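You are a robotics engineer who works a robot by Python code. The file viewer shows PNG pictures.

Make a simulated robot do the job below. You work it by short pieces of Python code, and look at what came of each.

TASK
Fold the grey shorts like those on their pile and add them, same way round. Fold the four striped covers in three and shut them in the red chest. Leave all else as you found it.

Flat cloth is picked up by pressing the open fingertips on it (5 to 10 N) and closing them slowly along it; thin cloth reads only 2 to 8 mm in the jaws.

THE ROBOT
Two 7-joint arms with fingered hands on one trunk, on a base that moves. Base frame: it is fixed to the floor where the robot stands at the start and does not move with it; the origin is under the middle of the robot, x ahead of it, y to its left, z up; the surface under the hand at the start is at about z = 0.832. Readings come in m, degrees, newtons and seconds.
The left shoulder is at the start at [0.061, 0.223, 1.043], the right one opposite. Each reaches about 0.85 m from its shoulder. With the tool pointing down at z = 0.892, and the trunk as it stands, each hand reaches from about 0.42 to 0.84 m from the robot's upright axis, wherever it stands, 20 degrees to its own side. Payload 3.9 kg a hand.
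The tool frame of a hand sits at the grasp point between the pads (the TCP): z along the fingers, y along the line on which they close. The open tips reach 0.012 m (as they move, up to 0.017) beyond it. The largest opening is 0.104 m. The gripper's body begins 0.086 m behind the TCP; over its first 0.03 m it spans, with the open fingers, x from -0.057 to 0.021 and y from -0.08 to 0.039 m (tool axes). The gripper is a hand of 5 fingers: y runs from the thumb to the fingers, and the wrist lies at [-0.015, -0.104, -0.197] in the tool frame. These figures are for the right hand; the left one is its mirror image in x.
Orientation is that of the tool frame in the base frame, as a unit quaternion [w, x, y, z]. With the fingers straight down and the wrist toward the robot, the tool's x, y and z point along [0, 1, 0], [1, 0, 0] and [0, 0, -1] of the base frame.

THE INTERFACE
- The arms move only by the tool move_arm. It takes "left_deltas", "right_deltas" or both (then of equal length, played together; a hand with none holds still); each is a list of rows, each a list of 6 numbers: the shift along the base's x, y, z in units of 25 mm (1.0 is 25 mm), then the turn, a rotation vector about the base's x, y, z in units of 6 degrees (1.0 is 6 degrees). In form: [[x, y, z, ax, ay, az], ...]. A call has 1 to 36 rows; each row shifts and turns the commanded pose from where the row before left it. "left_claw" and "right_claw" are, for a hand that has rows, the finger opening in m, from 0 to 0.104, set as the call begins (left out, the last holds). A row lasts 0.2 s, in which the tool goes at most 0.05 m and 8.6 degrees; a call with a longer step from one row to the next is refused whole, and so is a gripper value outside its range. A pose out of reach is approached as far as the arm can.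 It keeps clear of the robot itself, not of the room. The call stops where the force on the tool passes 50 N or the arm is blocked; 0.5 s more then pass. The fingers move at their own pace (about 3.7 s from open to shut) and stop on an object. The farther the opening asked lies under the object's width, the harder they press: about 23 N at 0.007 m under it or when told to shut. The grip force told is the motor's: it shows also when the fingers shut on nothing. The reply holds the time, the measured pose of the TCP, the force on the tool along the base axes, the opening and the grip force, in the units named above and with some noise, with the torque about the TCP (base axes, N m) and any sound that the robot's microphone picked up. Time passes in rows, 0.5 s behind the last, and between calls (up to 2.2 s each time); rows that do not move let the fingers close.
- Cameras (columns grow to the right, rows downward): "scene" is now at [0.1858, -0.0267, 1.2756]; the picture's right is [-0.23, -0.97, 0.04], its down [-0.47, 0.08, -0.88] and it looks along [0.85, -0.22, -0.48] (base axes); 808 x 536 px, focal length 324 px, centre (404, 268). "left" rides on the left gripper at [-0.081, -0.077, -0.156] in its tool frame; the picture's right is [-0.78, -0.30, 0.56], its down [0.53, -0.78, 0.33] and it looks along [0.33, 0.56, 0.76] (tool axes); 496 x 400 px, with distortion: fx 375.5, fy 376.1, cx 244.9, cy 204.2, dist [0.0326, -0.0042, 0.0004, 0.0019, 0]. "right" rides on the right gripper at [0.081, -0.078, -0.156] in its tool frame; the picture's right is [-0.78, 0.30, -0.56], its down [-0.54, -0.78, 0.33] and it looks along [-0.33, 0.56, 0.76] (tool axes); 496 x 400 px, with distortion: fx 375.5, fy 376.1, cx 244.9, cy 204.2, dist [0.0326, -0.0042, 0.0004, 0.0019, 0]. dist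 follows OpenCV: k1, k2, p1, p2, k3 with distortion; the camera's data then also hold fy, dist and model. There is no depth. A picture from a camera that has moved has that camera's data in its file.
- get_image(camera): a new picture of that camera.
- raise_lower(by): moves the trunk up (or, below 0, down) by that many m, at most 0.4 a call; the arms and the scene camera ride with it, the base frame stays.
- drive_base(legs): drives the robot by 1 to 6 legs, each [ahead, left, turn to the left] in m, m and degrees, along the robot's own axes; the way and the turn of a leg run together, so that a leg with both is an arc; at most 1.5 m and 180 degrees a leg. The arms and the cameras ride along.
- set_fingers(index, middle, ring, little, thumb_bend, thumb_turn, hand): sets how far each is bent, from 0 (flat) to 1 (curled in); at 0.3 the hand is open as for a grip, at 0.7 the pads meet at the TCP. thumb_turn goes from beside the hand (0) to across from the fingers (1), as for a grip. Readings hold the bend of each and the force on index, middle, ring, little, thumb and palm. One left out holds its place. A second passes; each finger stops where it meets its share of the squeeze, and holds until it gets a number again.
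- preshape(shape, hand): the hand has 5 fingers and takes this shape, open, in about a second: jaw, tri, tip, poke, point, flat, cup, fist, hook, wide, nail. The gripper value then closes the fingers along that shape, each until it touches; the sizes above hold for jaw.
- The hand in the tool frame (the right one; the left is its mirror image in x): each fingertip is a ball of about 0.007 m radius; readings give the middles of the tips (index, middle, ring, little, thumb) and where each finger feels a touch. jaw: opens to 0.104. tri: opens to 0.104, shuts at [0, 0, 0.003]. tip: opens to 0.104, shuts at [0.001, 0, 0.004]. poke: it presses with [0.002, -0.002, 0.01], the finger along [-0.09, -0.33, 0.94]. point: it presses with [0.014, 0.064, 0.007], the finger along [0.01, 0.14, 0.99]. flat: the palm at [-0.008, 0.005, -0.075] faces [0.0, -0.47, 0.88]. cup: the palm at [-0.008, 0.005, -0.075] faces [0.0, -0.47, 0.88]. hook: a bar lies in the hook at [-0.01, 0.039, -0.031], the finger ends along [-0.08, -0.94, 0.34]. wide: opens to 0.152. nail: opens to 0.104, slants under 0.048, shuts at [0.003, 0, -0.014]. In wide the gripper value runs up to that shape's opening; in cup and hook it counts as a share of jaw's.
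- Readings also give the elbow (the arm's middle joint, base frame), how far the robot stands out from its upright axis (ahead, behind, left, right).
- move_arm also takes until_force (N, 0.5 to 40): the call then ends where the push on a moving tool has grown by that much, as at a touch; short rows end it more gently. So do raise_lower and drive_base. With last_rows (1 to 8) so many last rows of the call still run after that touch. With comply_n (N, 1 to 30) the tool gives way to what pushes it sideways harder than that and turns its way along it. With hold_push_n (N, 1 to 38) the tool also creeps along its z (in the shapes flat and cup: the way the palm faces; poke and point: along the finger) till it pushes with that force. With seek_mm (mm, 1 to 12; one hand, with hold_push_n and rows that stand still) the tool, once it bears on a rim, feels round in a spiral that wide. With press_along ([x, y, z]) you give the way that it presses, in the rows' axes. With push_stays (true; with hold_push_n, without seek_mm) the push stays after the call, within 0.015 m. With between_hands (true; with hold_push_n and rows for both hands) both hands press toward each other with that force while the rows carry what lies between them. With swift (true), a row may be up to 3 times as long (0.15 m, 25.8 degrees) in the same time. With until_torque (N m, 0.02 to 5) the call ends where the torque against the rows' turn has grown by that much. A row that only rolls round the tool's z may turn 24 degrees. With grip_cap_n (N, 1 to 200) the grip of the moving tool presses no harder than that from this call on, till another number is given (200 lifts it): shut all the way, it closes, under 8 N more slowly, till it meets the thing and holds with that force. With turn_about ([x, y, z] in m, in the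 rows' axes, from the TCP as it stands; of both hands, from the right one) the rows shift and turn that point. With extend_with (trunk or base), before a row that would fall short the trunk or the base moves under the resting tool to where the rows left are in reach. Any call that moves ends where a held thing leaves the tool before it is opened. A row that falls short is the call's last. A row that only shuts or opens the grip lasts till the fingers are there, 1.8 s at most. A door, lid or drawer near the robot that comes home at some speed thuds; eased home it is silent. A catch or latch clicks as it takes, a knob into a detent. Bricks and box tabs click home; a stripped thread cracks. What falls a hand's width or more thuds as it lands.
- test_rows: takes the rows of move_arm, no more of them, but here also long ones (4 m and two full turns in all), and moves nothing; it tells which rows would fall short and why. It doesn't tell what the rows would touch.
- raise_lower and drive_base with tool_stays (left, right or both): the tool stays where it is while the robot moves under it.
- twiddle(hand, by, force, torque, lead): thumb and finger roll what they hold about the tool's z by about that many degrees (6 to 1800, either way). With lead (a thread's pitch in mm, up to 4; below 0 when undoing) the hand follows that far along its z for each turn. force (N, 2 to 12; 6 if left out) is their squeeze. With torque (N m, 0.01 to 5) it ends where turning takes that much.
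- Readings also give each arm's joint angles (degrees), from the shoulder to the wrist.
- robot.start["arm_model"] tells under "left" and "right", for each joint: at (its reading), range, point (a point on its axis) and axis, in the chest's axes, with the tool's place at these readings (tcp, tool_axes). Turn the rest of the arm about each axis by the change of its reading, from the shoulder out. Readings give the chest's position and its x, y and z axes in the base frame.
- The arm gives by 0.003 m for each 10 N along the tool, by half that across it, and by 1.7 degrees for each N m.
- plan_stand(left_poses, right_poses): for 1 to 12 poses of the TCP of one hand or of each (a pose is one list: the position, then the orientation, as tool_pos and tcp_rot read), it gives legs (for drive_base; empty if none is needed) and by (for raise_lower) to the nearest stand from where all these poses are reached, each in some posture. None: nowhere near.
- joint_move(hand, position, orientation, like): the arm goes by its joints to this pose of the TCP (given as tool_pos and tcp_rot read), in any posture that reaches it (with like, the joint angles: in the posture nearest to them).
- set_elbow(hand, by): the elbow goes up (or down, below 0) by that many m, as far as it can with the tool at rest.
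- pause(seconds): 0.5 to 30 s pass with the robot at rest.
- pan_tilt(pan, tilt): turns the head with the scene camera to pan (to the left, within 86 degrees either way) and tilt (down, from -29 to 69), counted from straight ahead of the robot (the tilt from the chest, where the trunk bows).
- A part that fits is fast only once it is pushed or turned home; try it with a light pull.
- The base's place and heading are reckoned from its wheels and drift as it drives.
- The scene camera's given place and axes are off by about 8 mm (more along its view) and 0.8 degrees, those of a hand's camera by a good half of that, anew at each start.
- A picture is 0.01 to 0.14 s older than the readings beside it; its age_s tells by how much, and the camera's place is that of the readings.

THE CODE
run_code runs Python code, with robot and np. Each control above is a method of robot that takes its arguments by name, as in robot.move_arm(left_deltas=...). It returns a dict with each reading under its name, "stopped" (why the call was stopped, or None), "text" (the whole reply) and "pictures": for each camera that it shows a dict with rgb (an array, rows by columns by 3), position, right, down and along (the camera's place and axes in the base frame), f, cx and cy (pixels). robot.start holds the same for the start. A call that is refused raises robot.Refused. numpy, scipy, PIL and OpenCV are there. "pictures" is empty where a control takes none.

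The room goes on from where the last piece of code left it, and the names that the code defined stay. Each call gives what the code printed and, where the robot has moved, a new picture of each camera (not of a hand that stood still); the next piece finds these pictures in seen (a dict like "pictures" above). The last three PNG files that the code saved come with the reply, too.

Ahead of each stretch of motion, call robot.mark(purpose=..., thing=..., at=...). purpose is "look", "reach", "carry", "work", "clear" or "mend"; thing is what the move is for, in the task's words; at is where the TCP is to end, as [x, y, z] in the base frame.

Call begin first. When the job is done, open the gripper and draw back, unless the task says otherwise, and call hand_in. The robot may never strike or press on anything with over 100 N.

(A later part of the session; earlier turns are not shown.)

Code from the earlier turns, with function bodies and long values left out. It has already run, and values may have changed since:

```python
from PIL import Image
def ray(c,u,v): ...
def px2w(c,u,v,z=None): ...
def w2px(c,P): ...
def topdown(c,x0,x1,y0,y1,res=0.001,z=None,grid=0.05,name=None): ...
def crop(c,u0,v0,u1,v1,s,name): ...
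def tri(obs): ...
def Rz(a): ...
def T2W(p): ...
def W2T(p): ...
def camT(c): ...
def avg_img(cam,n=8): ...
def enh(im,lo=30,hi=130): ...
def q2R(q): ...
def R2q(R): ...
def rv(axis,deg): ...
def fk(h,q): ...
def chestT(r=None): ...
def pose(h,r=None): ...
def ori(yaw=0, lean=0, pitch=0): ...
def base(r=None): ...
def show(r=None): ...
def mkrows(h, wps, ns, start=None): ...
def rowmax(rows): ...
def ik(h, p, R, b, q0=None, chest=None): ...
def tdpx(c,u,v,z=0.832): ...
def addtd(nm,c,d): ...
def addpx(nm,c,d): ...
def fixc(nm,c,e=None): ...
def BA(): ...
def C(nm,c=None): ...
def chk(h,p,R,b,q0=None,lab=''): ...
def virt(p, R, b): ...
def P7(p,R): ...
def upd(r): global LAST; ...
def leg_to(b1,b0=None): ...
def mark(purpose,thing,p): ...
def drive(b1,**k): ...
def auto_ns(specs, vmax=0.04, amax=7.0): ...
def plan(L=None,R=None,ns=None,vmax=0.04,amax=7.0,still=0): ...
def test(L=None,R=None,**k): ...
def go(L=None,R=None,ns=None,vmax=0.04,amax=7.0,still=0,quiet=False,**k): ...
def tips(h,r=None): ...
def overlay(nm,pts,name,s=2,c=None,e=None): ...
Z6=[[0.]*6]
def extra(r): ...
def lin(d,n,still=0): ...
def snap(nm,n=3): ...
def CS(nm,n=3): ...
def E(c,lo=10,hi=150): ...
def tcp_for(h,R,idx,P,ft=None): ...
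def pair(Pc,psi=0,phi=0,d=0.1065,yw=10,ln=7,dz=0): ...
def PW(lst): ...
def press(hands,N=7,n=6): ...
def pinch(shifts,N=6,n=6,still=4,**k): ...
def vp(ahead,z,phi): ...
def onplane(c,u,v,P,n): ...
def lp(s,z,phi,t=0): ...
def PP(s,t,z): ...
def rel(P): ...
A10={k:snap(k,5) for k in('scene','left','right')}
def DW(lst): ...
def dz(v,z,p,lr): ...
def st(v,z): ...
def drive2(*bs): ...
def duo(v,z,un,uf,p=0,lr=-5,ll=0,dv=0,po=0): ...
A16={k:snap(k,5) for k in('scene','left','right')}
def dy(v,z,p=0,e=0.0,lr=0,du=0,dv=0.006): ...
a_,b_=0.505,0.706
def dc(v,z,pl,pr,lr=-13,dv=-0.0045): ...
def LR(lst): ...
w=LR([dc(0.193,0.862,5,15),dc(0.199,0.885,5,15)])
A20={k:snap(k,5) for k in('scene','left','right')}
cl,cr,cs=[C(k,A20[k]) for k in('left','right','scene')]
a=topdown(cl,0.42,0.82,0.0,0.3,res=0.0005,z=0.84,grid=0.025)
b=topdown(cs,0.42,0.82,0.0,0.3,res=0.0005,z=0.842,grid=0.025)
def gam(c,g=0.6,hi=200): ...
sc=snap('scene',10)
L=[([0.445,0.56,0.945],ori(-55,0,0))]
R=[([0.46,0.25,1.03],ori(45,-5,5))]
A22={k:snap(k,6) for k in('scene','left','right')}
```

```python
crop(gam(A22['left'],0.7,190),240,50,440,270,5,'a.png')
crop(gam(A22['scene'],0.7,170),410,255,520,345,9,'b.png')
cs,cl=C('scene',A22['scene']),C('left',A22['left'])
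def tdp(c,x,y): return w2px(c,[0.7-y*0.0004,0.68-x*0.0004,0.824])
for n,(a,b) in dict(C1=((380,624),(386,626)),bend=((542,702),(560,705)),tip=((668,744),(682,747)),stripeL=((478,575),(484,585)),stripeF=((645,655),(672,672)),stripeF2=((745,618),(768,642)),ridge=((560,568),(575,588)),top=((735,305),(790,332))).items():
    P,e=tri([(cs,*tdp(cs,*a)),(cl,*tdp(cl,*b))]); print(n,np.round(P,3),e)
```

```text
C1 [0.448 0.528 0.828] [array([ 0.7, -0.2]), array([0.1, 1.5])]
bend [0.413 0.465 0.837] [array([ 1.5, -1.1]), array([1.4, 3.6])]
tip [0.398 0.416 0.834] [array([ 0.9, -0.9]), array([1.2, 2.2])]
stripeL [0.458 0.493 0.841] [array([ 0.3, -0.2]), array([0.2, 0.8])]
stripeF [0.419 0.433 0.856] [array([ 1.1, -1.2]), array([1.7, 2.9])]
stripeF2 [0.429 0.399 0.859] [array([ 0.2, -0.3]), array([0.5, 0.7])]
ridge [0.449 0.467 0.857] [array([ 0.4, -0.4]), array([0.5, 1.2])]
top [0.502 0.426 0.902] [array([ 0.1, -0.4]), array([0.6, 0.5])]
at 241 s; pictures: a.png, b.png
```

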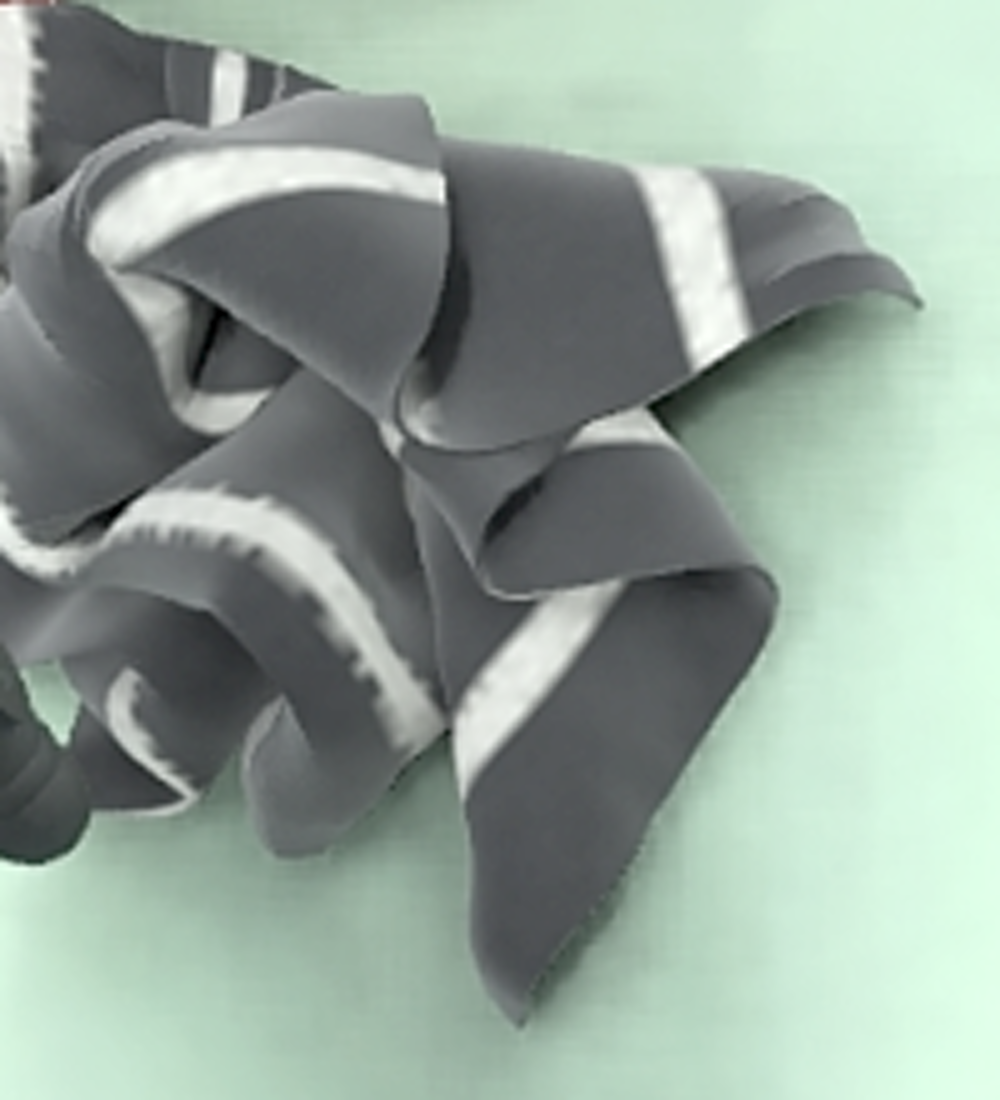

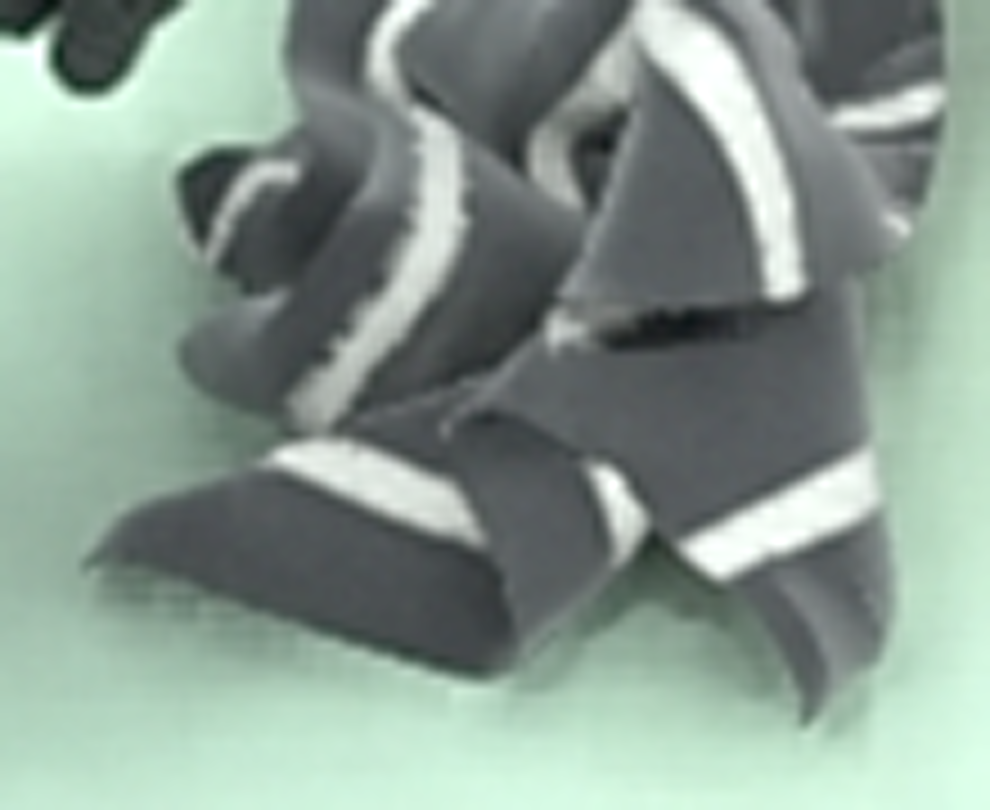

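```python
Rl=ori(-90,4,0)
L=[([0.415,0.44,0.925],ori(-82,3)),([0.409,0.414,0.885],Rl)]
mark('reach','black striped cover',[0.41,0.414,0.838])
go(L=L,ns=[5,3],left_claw=0.042)
t=tips('left'); print(np.round(t,3)); t2=t.copy(); t2[:,2]-=0.047
c=gam(snap('left',4),0.7,190); overlay('left',t2[[0,1,2,4]],'a.png',c=c)
```

```text
t 243.5 stopped None base [-0.022  0.62  -3.8  ]
  left [0.408  0.4138 0.8855] y [ 0. -1.  0.] z [ 0.07 -0.   -1.  ] F [-0.  -0.2  0. ] w 0.0428 gf 0.1 ff [0.0, 0.1, 0.0, 0.1, 0.0, 0.0] elb [0.38 0.82 1.11] q [112.0, 4.2, -96.3, 89.9, 98.4, -47.5, -1.2]
  right [0.4602 0.2516 1.0296] y [0.7  0.71 0.09] z [ 0.12  0.   -0.99] F [ 0.   0.  -0.1] w 0.0398 gf 0.1 ff [0.0, 0.0, 0.0, 0.0, 0.1, 0.0] elb [0.14 0.09 1.04] q [91.8, 68.0, -45.5, 97.2, 101.4, -85.5, -19.3]
  >> ["left joints allow a turn about the tool's z of: [80.0, -90.0]"]
[[0.403 0.385 0.881]
 [0.419 0.386 0.883]
 [0.436 0.385 0.887]
 [0.449 0.383 0.901]
 [0.408 0.443 0.882]]
at 243 s; pictures: scene, left, a.png
```

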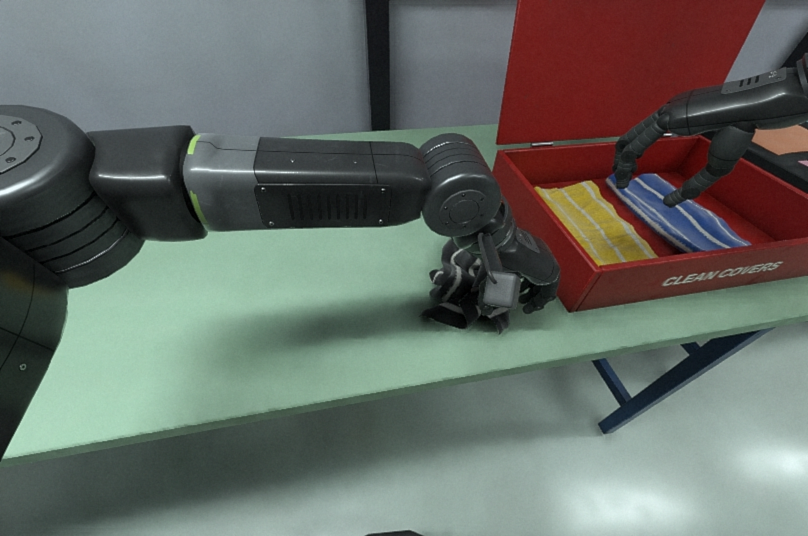

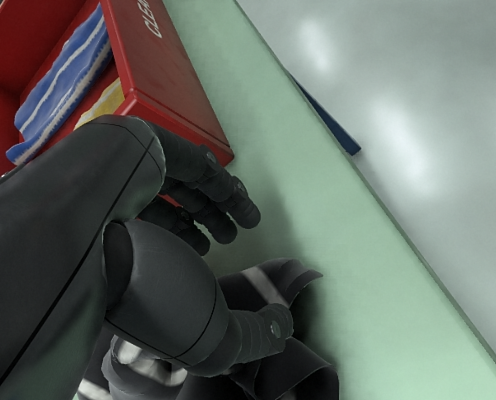

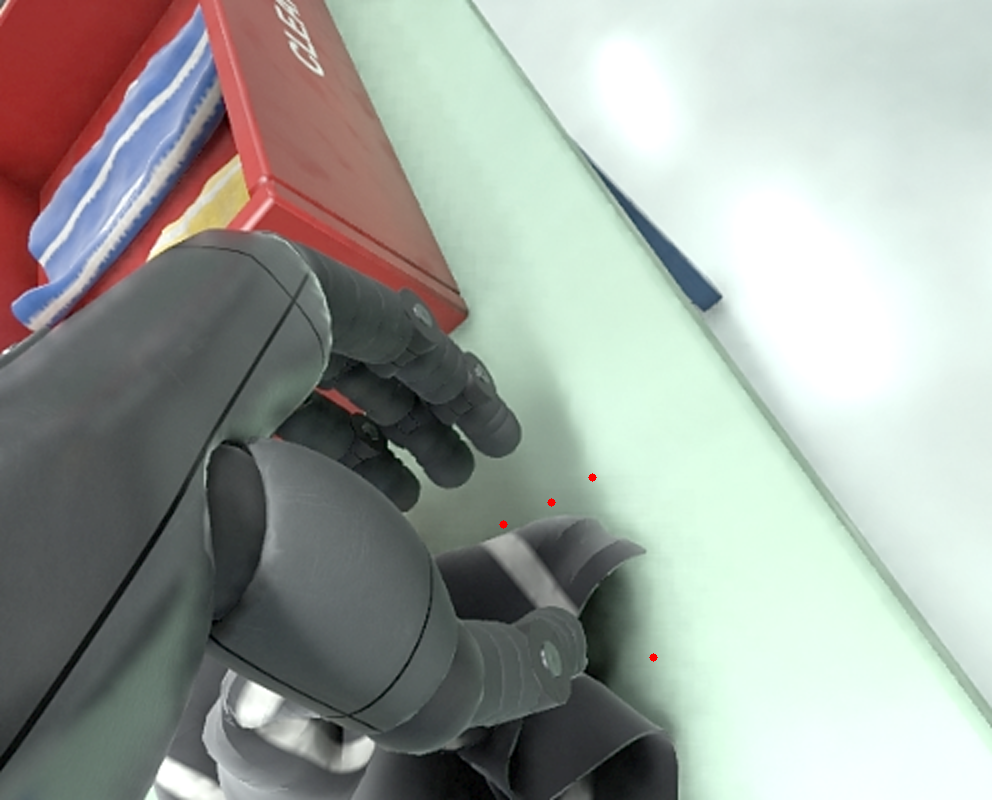

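```python
go(L=[([0.417,0.411,0.837],Rl)],ns=[4],quiet=True)
mark('work','black striped cover',[0.417,0.411,0.837])
r=upd(robot.move_arm(left_deltas=Z6*8,left_claw=0)); show()
crop(gam(snap('left',4),0.7,190),150,150,420,400,4,'a.png')
```

```text
>> ["left joints allow a turn about the tool's z of: [70.0, -100.0]"]
t 249.0 stopped None base [-0.022  0.62  -3.8  ]
  left [0.4174 0.4106 0.8375] y [ 0.01 -1.    0.  ] z [ 0.07 -0.   -1.  ] F [ 0.1 -0.3 -0.1] w 0.0 gf 23.1 ff [0.1, 0.0, 0.0, 0.0, 0.0, 0.0] elb [0.38 0.82 1.08] q [107.6, 3.1, -100.0, 87.9, 95.0, -43.5, -2.3]
  right [0.4602 0.2514 1.0295] y [0.7  0.71 0.09] z [ 0.12  0.   -0.99] F [ 0.1  0.2 -0.1] w 0.0398 gf 0.1 ff [0.0, 0.0, 0.0, 0.0, 0.1, 0.0] elb [0.14 0.09 1.04] q [91.8, 68.1, -45.5, 97.2, 101.4, -85.5, -19.3]
at 249 s; pictures: scene, left, a.png
```

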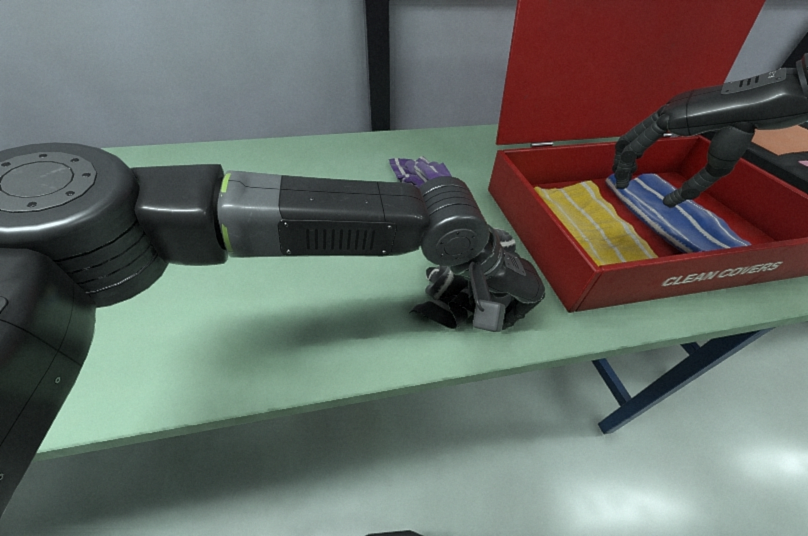

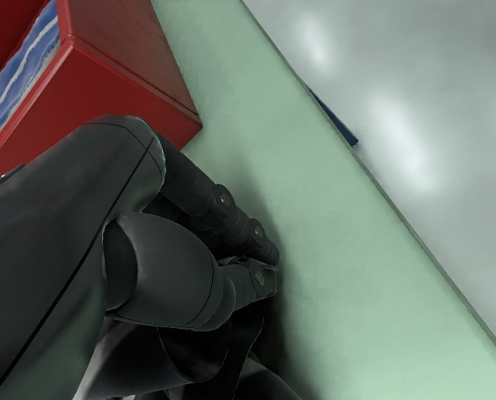

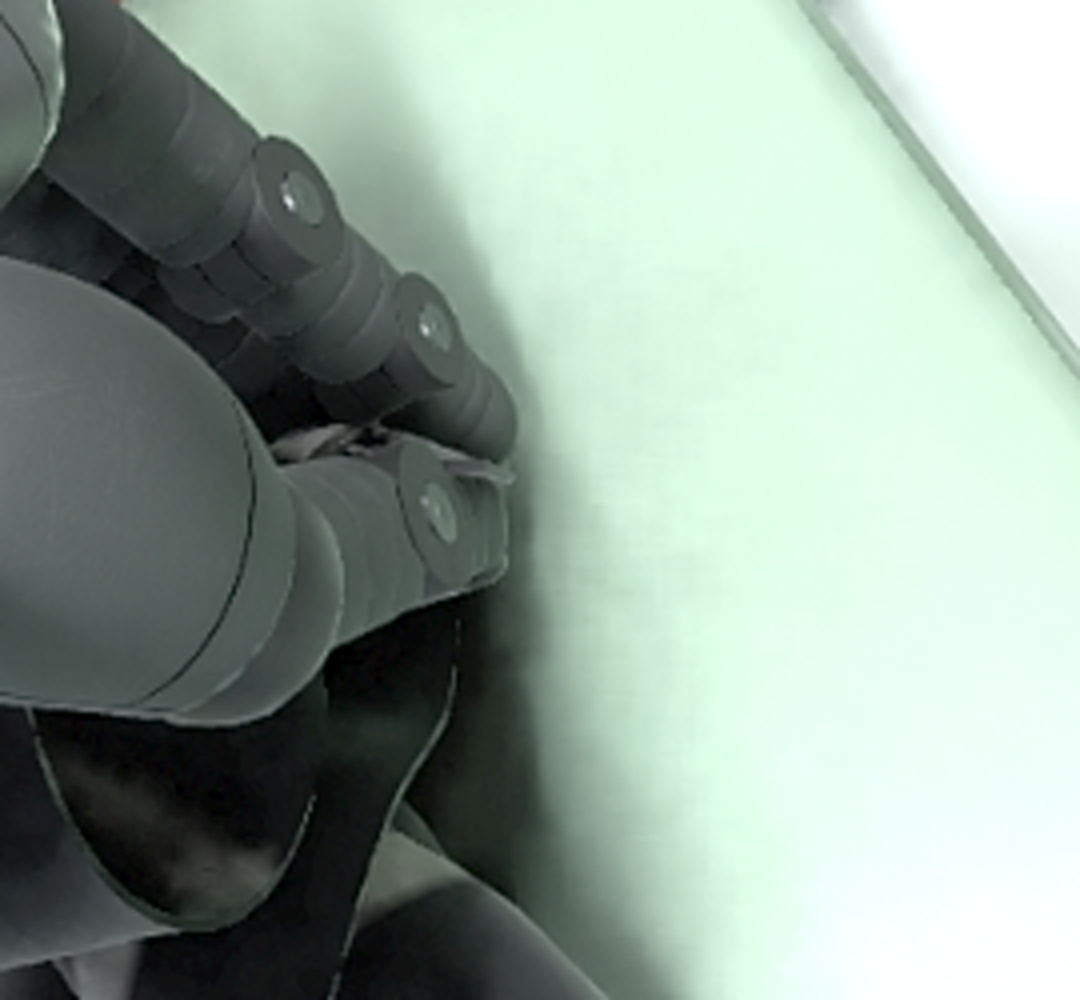

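```python
L=[([0.425,0.43,0.92],ori(-88,5)),([0.47,0.58,1.10],ori(-80,12)),([0.52,0.72,1.23],ori(-70,20,10))]
test(L=L)
mark('work','black striped cover',L[-1][0])
go(L=L,ns=[4,7,6],still=2)
```

```text
TEST every row is in reach
left fingertips at the last pose, as now bent (base frame): [[0.746, 0.469, 1.224], [0.763, 0.472, 1.23], [0.778, 0.471, 1.238], [0.787, 0.471, 1.256], [0.754, 0.48, 1.225]]
t 253.6 stopped None base [-0.022  0.62  -3.8  ]
  left [0.5197 0.7194 1.2298] y [ 0.27 -0.95  0.16] z [ 0.37 -0.05 -0.93] F [-0.1 -0.6 -0.6] w 0.0 gf 23.2 ff [0.0, 0.0, 0.0, 0.0, 0.0, 0.0] elb [0.28 1.01 1.21] q [136.8, 38.7, -77.7, 77.8, 113.8, -78.5, -24.4]
  right [0.4602 0.2516 1.0295] y [0.7  0.71 0.09] z [ 0.12  0.   -0.99] F [0.2 0.5 0.1] w 0.0398 gf 0.1 ff [0.0, 0.0, 0.0, 0.0, 0.1, 0.0] elb [0.14 0.09 1.04] q [92.6, 68.5, -46.9, 97.0, 102.0, -84.8, -19.7]
  >> ['left_mean force: [-0.34, -0.47, -0.46]', 'right_mean force: [0.22, 0.4, 0.14]', "left joints allow a turn about the tool's z of: [60.0, -180.0]"]
at 254 s; pictures: scene, left
```

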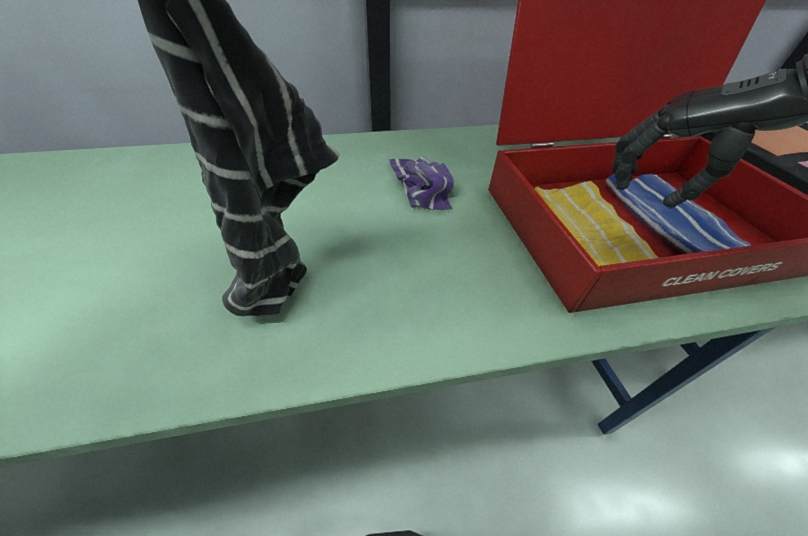

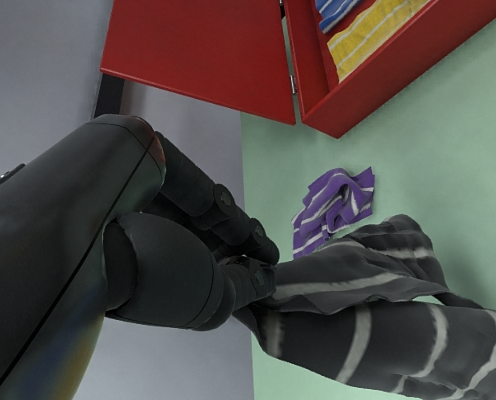

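```python
A23={k:snap(k,8) for k in('scene','left','right')}
crop(gam(A23['scene'],0.7,170),130,0,360,330,3,'a.png')
crop(gam(A23['left'],0.7,190),220,180,496,400,4,'b.png')
crop(gam(A23['right'],0.7,190),0,0,496,400,2,'c.png')
```

```text
at 259 s; pictures: a.png, b.png, c.png
```

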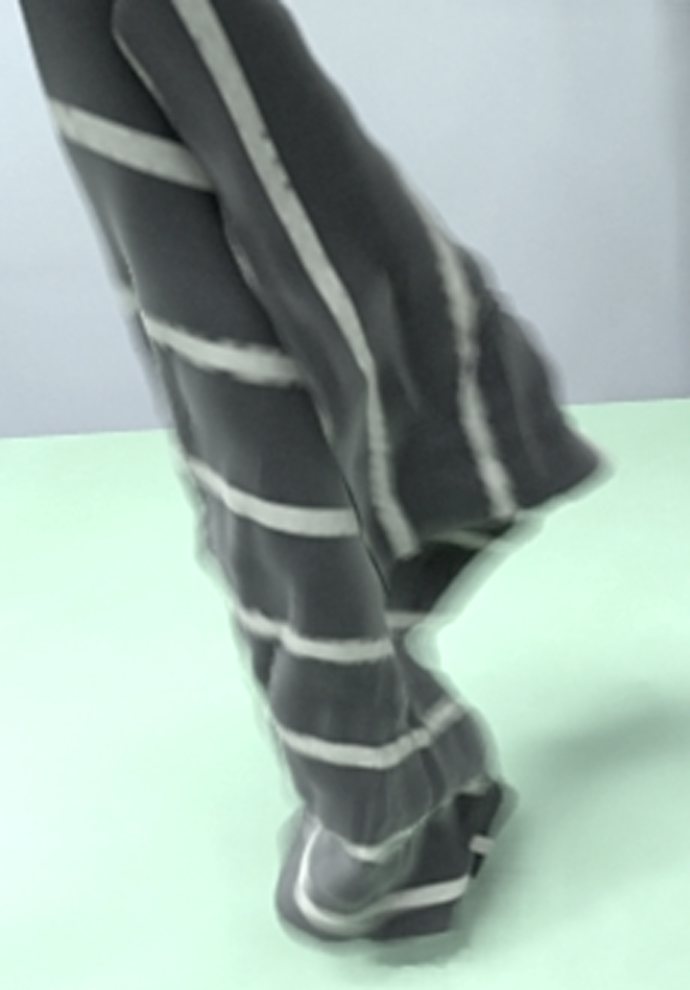

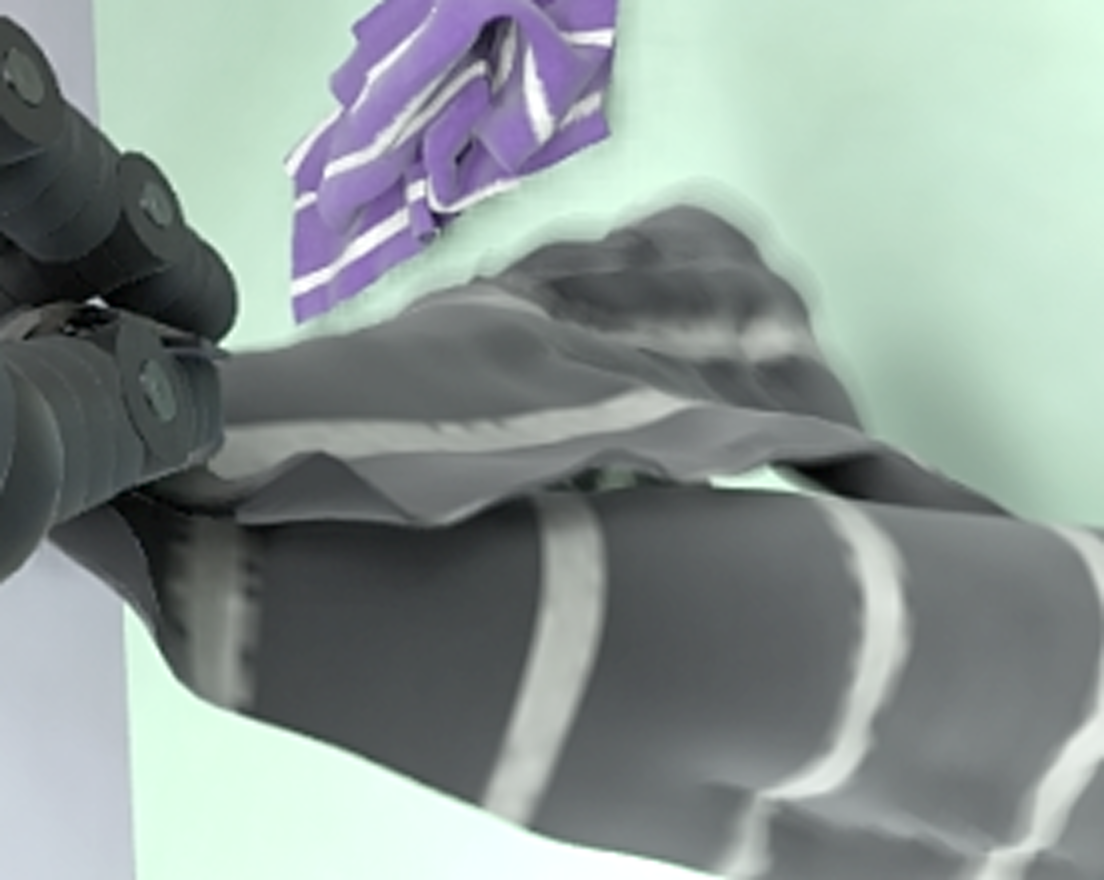

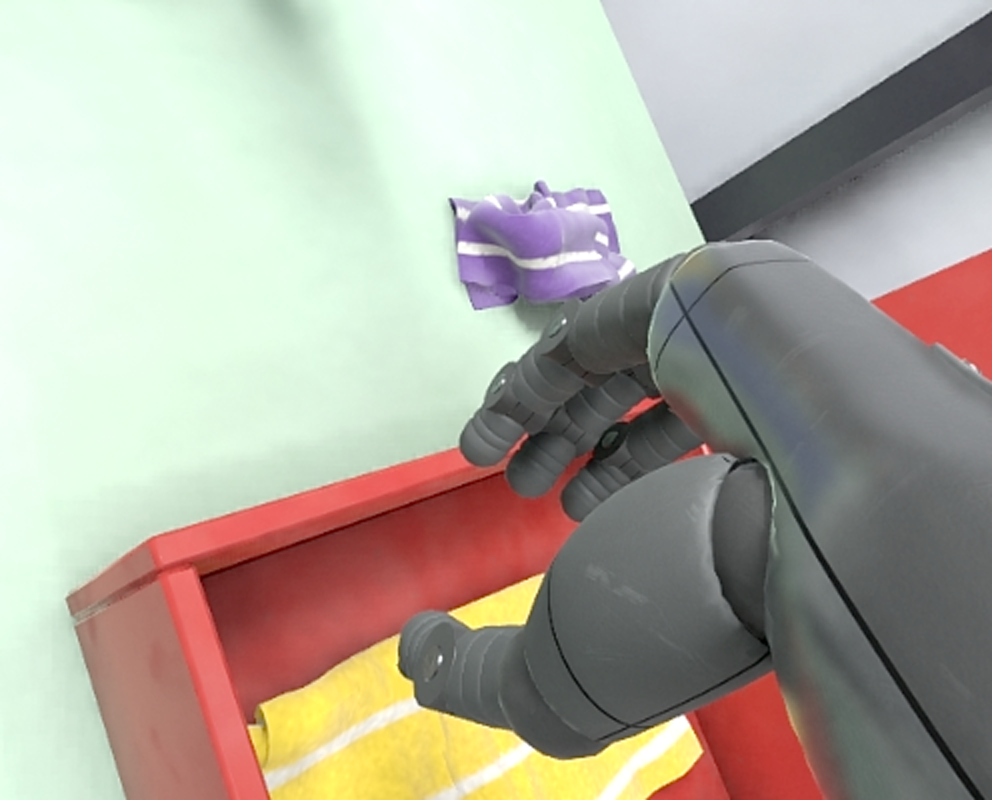

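```python
A23={k:snap(k,5) for k in('scene','left')}
crop(gam(A23['scene'],0.6,150),200,80,350,240,7,'a.png')
crop(gam(A23['left'],0.6,170),340,200,496,340,7,'b.png')
print(robot.get_image(camera='scene')['text'][:200])
```

```text
taken
at 259 s; pictures: a.png, b.png
```

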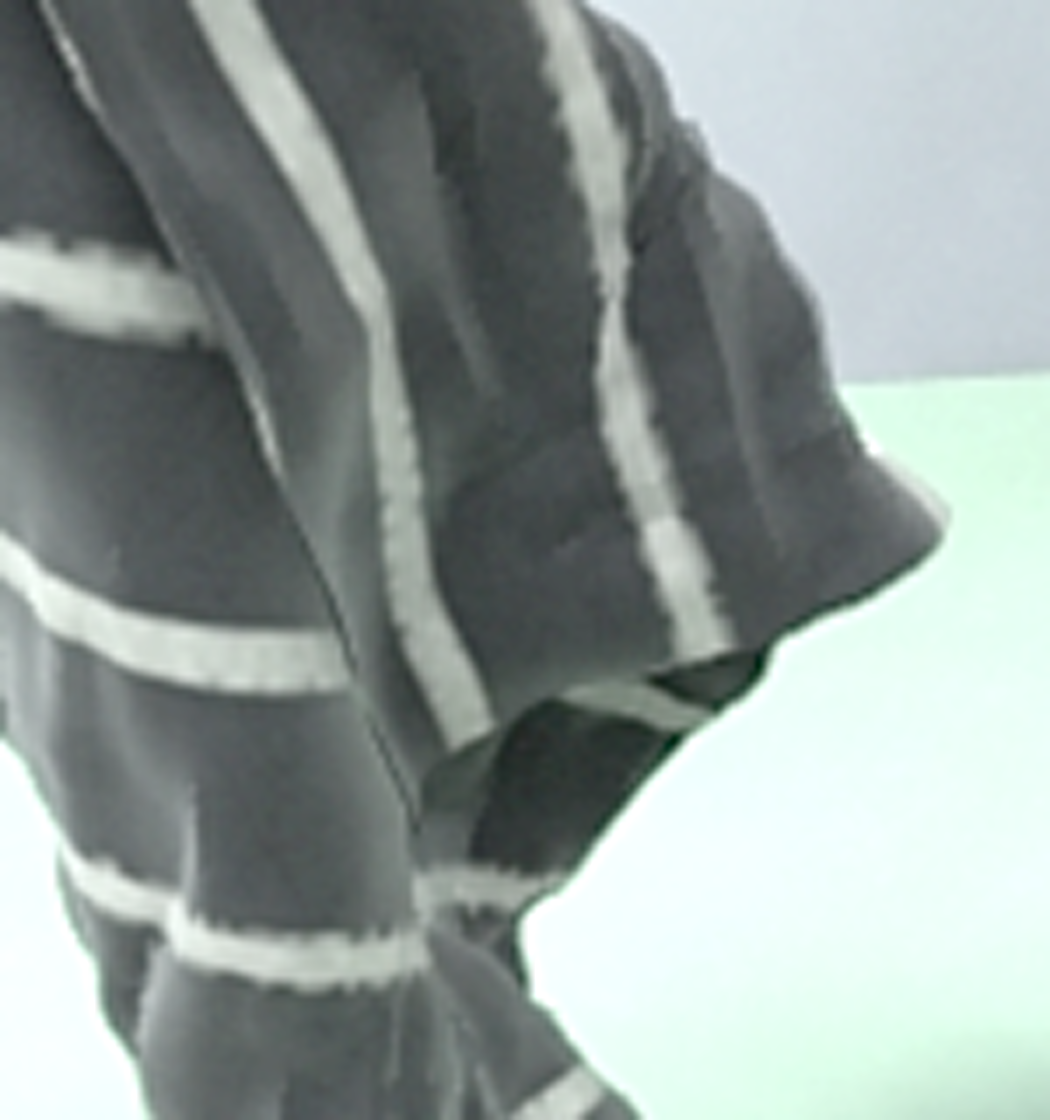

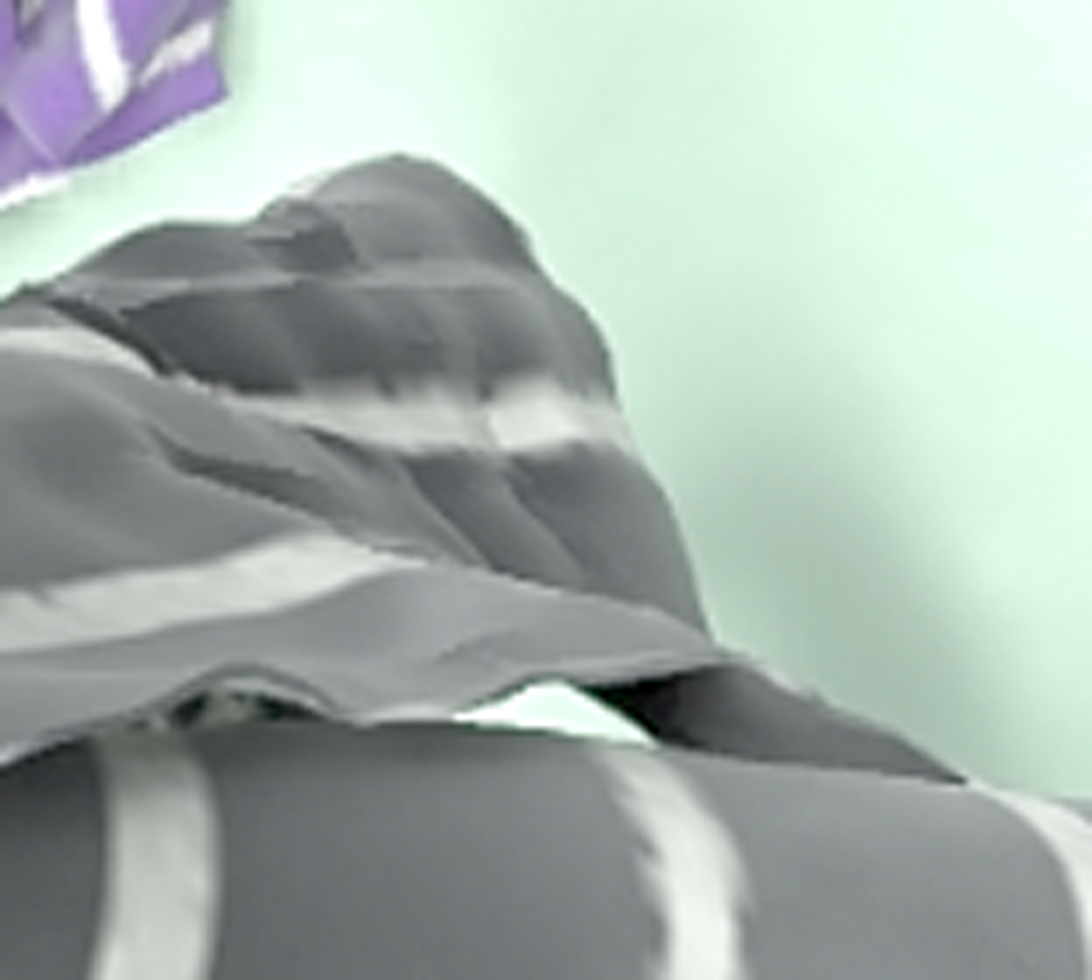

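```python
cs,cl=C('scene',A23['scene']),C('left',A23['left'])
def S7(x,y): return (200+x/7,80+y/7)
def L7(x,y): return (340+x/7,200+y/7)
for n,(a,b) in dict(c1=((415,825),(720,662)),c1b=((415,825),(815,695)),s2=((705,655),(622,430)),tip=((945,525),(400,157)),kink1=((365,310),(420,560))).items():
    P,e=tri([(cs,*S7(*a)),(cl,*L7(*b))]); print(n,np.round(P,3),e)
print(np.round(cs['position'],3),np.round(cl['position'],3))
```

```text
c1 [0.529 0.716 1.021] [array([  9.9, -11.1]), array([22.6, 14.9])]
c1b [0.524 0.718 1.02 ] [array([ 7.8, -8. ]), array([17.1, 11.8])]
s2 [0.542 0.675 1.03 ] [array([ 0.9, -0.9]), array([1.7, 1.4])]
tip [0.557 0.633 1.043] [array([-0.8,  0.8]), array([-1.3, -1. ])]
kink1 [0.524 0.708 1.102] [array([ 2.3, -2.4]), array([4.3, 3.6])]
[0.161 0.604 1.246] [0.37  0.778 1.336]
at 259 s; pictures: none, as the robot has not moved
```

```python
R=[([0.47,0.40,1.03],ori(30,20,3)),([0.515,0.565,0.99],ori(12,55,0))]
test(R=R)
mark('reach','black striped cover',R[-1][0])
go(R=R,right_claw=0.04)
A24={k:snap(k,4) for k in('scene','left','right')}
crop(gam(A24['right'],0.6,170),0,0,330,400,3,'a.png')
```

```text
TEST every row is in reach
right fingertips at the last pose, as now bent (base frame): [[0.716, 0.332, 0.993], [0.715, 0.323, 0.979], [0.712, 0.31, 0.967], [0.712, 0.291, 0.962], [0.661, 0.338, 0.988]]
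t 261.2 stopped None base [-0.022  0.62  -3.8  ]
  left [0.5197 0.7206 1.2297] y [ 0.27 -0.95  0.16] z [ 0.37 -0.05 -0.93] F [ 0.1 -0.6 -0.4] w 0.0 gf 23.0 ff [0.0, 0.0, 0.0, 0.0, 0.0, 0.0] elb [0.28 1.01 1.21] q [136.8, 38.8, -77.7, 77.9, 113.8, -78.5, -24.3]
  right [0.5151 0.566  0.9906] y [0.98 0.21 0.  ] z [-0.17  0.8  -0.57] F [-0.4 -0.4 -0.1] w 0.0398 gf 0.0 ff [0.0, 0.0, 0.1, 0.0, 0.1, 0.0] elb [0.26 0.17 0.97] q [81.4, 41.7, -55.5, 103.4, 89.7, -51.5, 57.5]
  >> ["right joints allow a turn about the tool's z of: [140.0, -130.0]"]
at 262 s; pictures: scene, right, a.png
```

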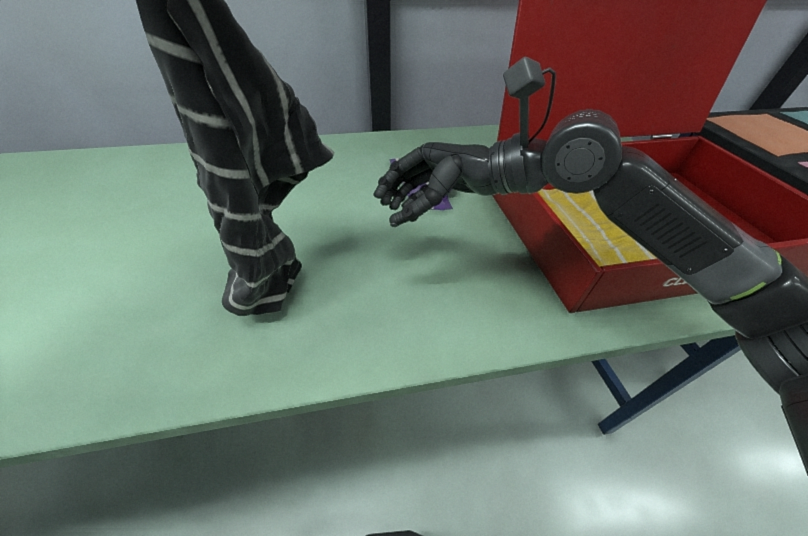

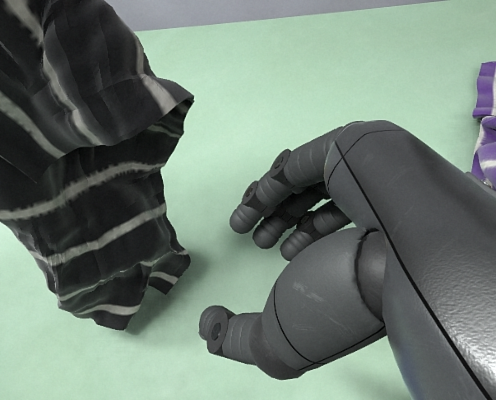

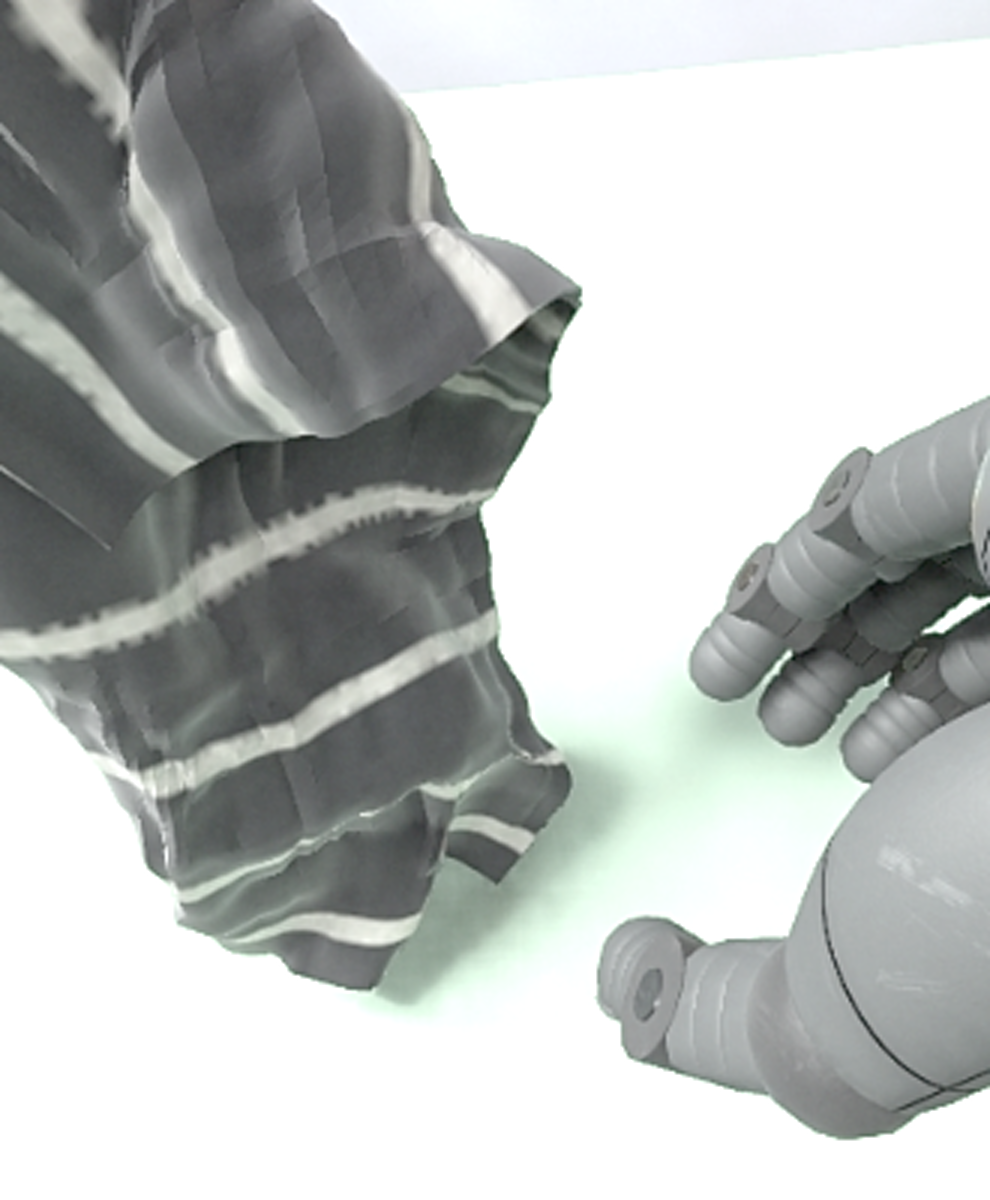

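```python
cs,cr,cl=[C(k,A24[k]) for k in('scene','right','left')]
for n,(a,b) in dict(c1=((415,825),(36.5,183)),s1=((470,735),(60,155.5)),s2=((705,655),(98,144)),tip=((948,520),(193,98)),back1=((715,715),(180,136)),back2=((565,885),(164,165))).items():
    P,e=tri([(cs,*S7(*a)),(cr,*b)]); print(n,np.round(P,3),e)
# body stripe behind the corner: intersect right-camera rays with the stripe as seen by the scene camera
def stripe3d(pr,poly):
    o,d=ray(cr,*pr); best=None
    poly=np.array(poly,float); pts=np.vstack([np.linspace(poly[i],poly[i+1],40) for i in range(len(poly)-1)])
    for t in np.arange(0.15,0.5,0.001):
        uv=w2px(cs,o+t*d); e=np.linalg.norm(pts-uv,axis=1).min()
        if best is None or e<best[0]: best=(e,o+t*d,uv)
    return best
poly=[S7(60,865),S7(170,920),S7(260,955),S7(410,955),S7(420,890),S7(560,885)]
for pr in[(5,215),(35,208),(65,197),(95,180),(130,167)]:
    e,P,uv=stripe3d(pr,poly); print(pr,np.round(P,3),round(e,1),np.round(uv))
crop(gam(A24['scene'],0.6,150),200,80,350,240,6,'b.png')
```

```text
c1 [0.516 0.728 1.014] [array([0.2, 0.5]), array([-0.4, -0.9])]
s1 [0.538 0.721 1.019] [array([-0.2, -0.3]), array([0.2, 0.6])]
s2 [0.547 0.679 1.027] [array([-0.3, -0.6]), array([0.5, 1.2])]
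tip [0.597 0.636 1.026] [array([-0.4, -1.1]), array([0.7, 2.4])]
back1 [0.615 0.692 0.974] [array([-0.1, -0.1]), array([0.1, 0.3])]
back2 [0.61  0.733 0.935] [array([-0.2, -0.2]), array([0.1, 0.4])]
(5, 215) [0.488 0.737 1.008] 0.1 [249. 216.]
(35, 208) [0.503 0.73  1.   ] 0.2 [259. 214.]
(65, 197) [0.527 0.747 0.979] 0.2 [253. 216.]
(95, 180) [0.554 0.746 0.971] 0.1 [260. 209.]
(130, 167) [0.61  0.794 0.92 ] 0.1 [243. 216.]
at 262 s; pictures: b.png
```

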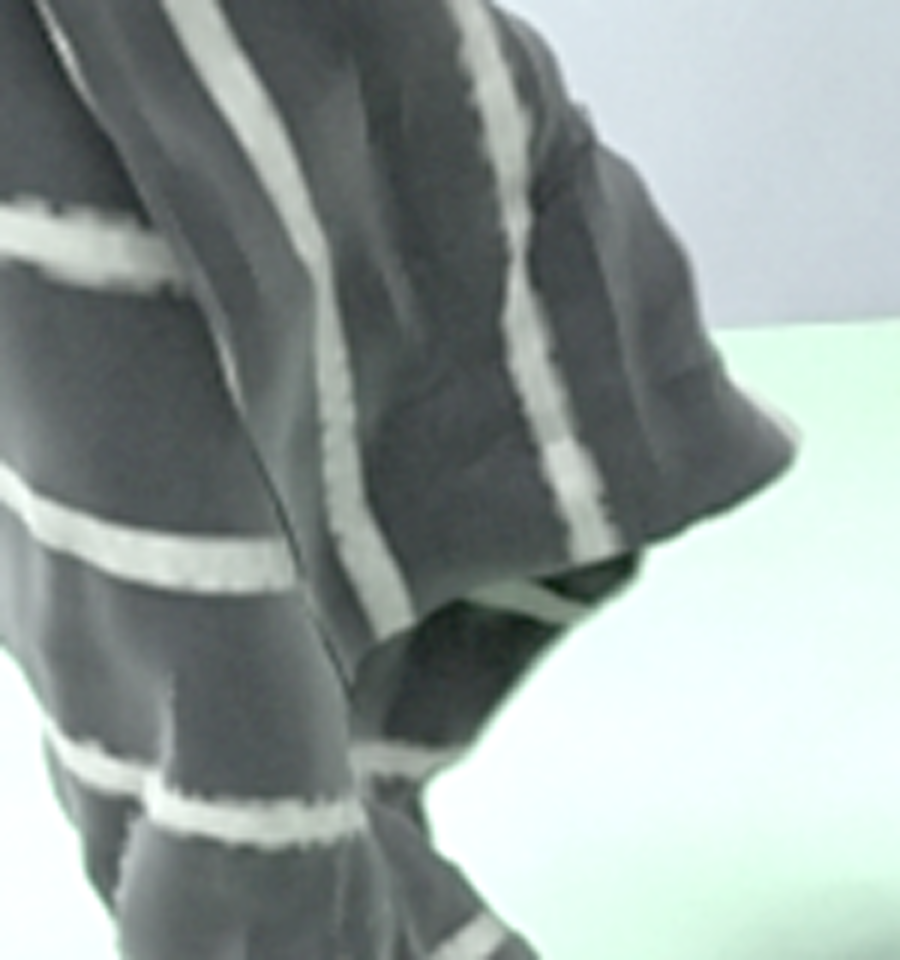

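```python
Rg=ori(3,118,0)
R=[([0.54,0.63,0.98],ori(6,95,0)),([0.545,0.695,0.992],Rg),([0.542,0.706,1.042],Rg)]
t=test(R=R,ns=[6,5,5])
q=chk('right',R[-1][0],Rg,base())
```

```text
TEST every row is in reach
right fingertips at the last pose, as now bent (base frame): [[0.792, 0.442, 1.049], [0.794, 0.45, 1.034], [0.796, 0.454, 1.017], [0.797, 0.449, 0.998], [0.74, 0.462, 1.043]]
 right [ 61.  17. -57.  95. 100.   5.  59.] err 0.000 0.0 elb [0.27 0.3  0.85] wr [0.45 0.53 0.94] ext 0.456
at 262 s; pictures: scene
```

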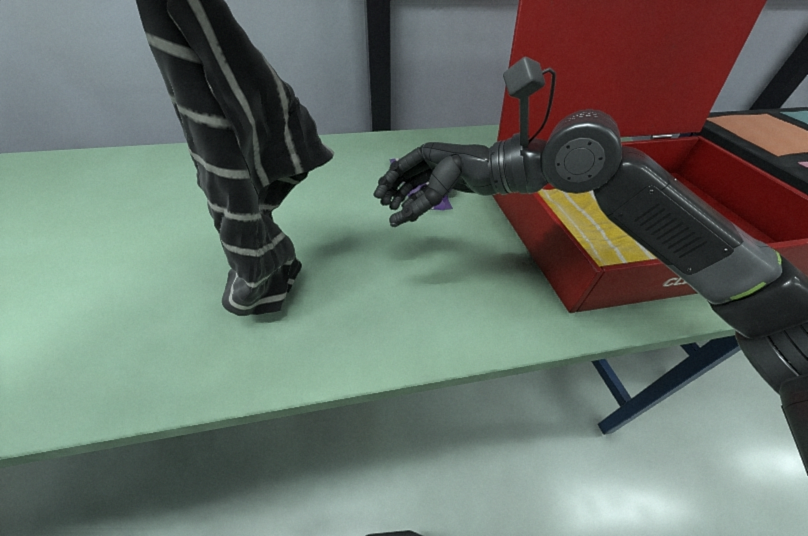

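```python
mark('work','black striped cover',[0.52,0.72,1.33])
r=upd(robot.raise_lower(by=0.10)); show(); print(r['chest position'],r['chest axes'])
r=upd(robot.pause(seconds=1.5))
A25={k:snap(k,3) for k in('scene','left','right')}
crop(gam(A25['right'],0.6,170),0,0,330,400,3,'a.png')
crop(gam(A25['scene'],0.6,150),200,80,350,240,7,'b.png')
```

```text
t 263.5 stopped None base [-0.022  0.62  -3.8  ]
  left [0.5214 0.7211 1.3285] y [ 0.28 -0.95  0.16] z [ 0.37 -0.05 -0.93] F [ 0.1 -0.6 -0.4] w 0.0 gf 23.1 ff [0.0, 0.0, 0.1, 0.0, 0.1, 0.0] elb [0.32 0.96 1.25] q [109.1, 26.8, -41.9, 71.6, 86.7, -96.6, -25.3]
  right [0.5158 0.5657 1.089 ] y [0.98 0.21 0.  ] z [-0.17  0.8  -0.57] F [-0.3 -0.2 -0.1] w 0.0398 gf 0.0 ff [0.0, 0.0, 0.0, 0.0, 0.0, 0.0] elb [0.24 0.22 1.03] q [64.8, 30.7, -39.4, 94.8, 82.5, -63.6, 50.0]
[0.2063, 0.5878, 1.1543] [[0.8978, -0.4367, -0.0577], [0.4374, 0.8993, -0.0002], [0.052, -0.0251, 0.9983]]
at 265 s; pictures: scene, right, left, a.png, b.png
```

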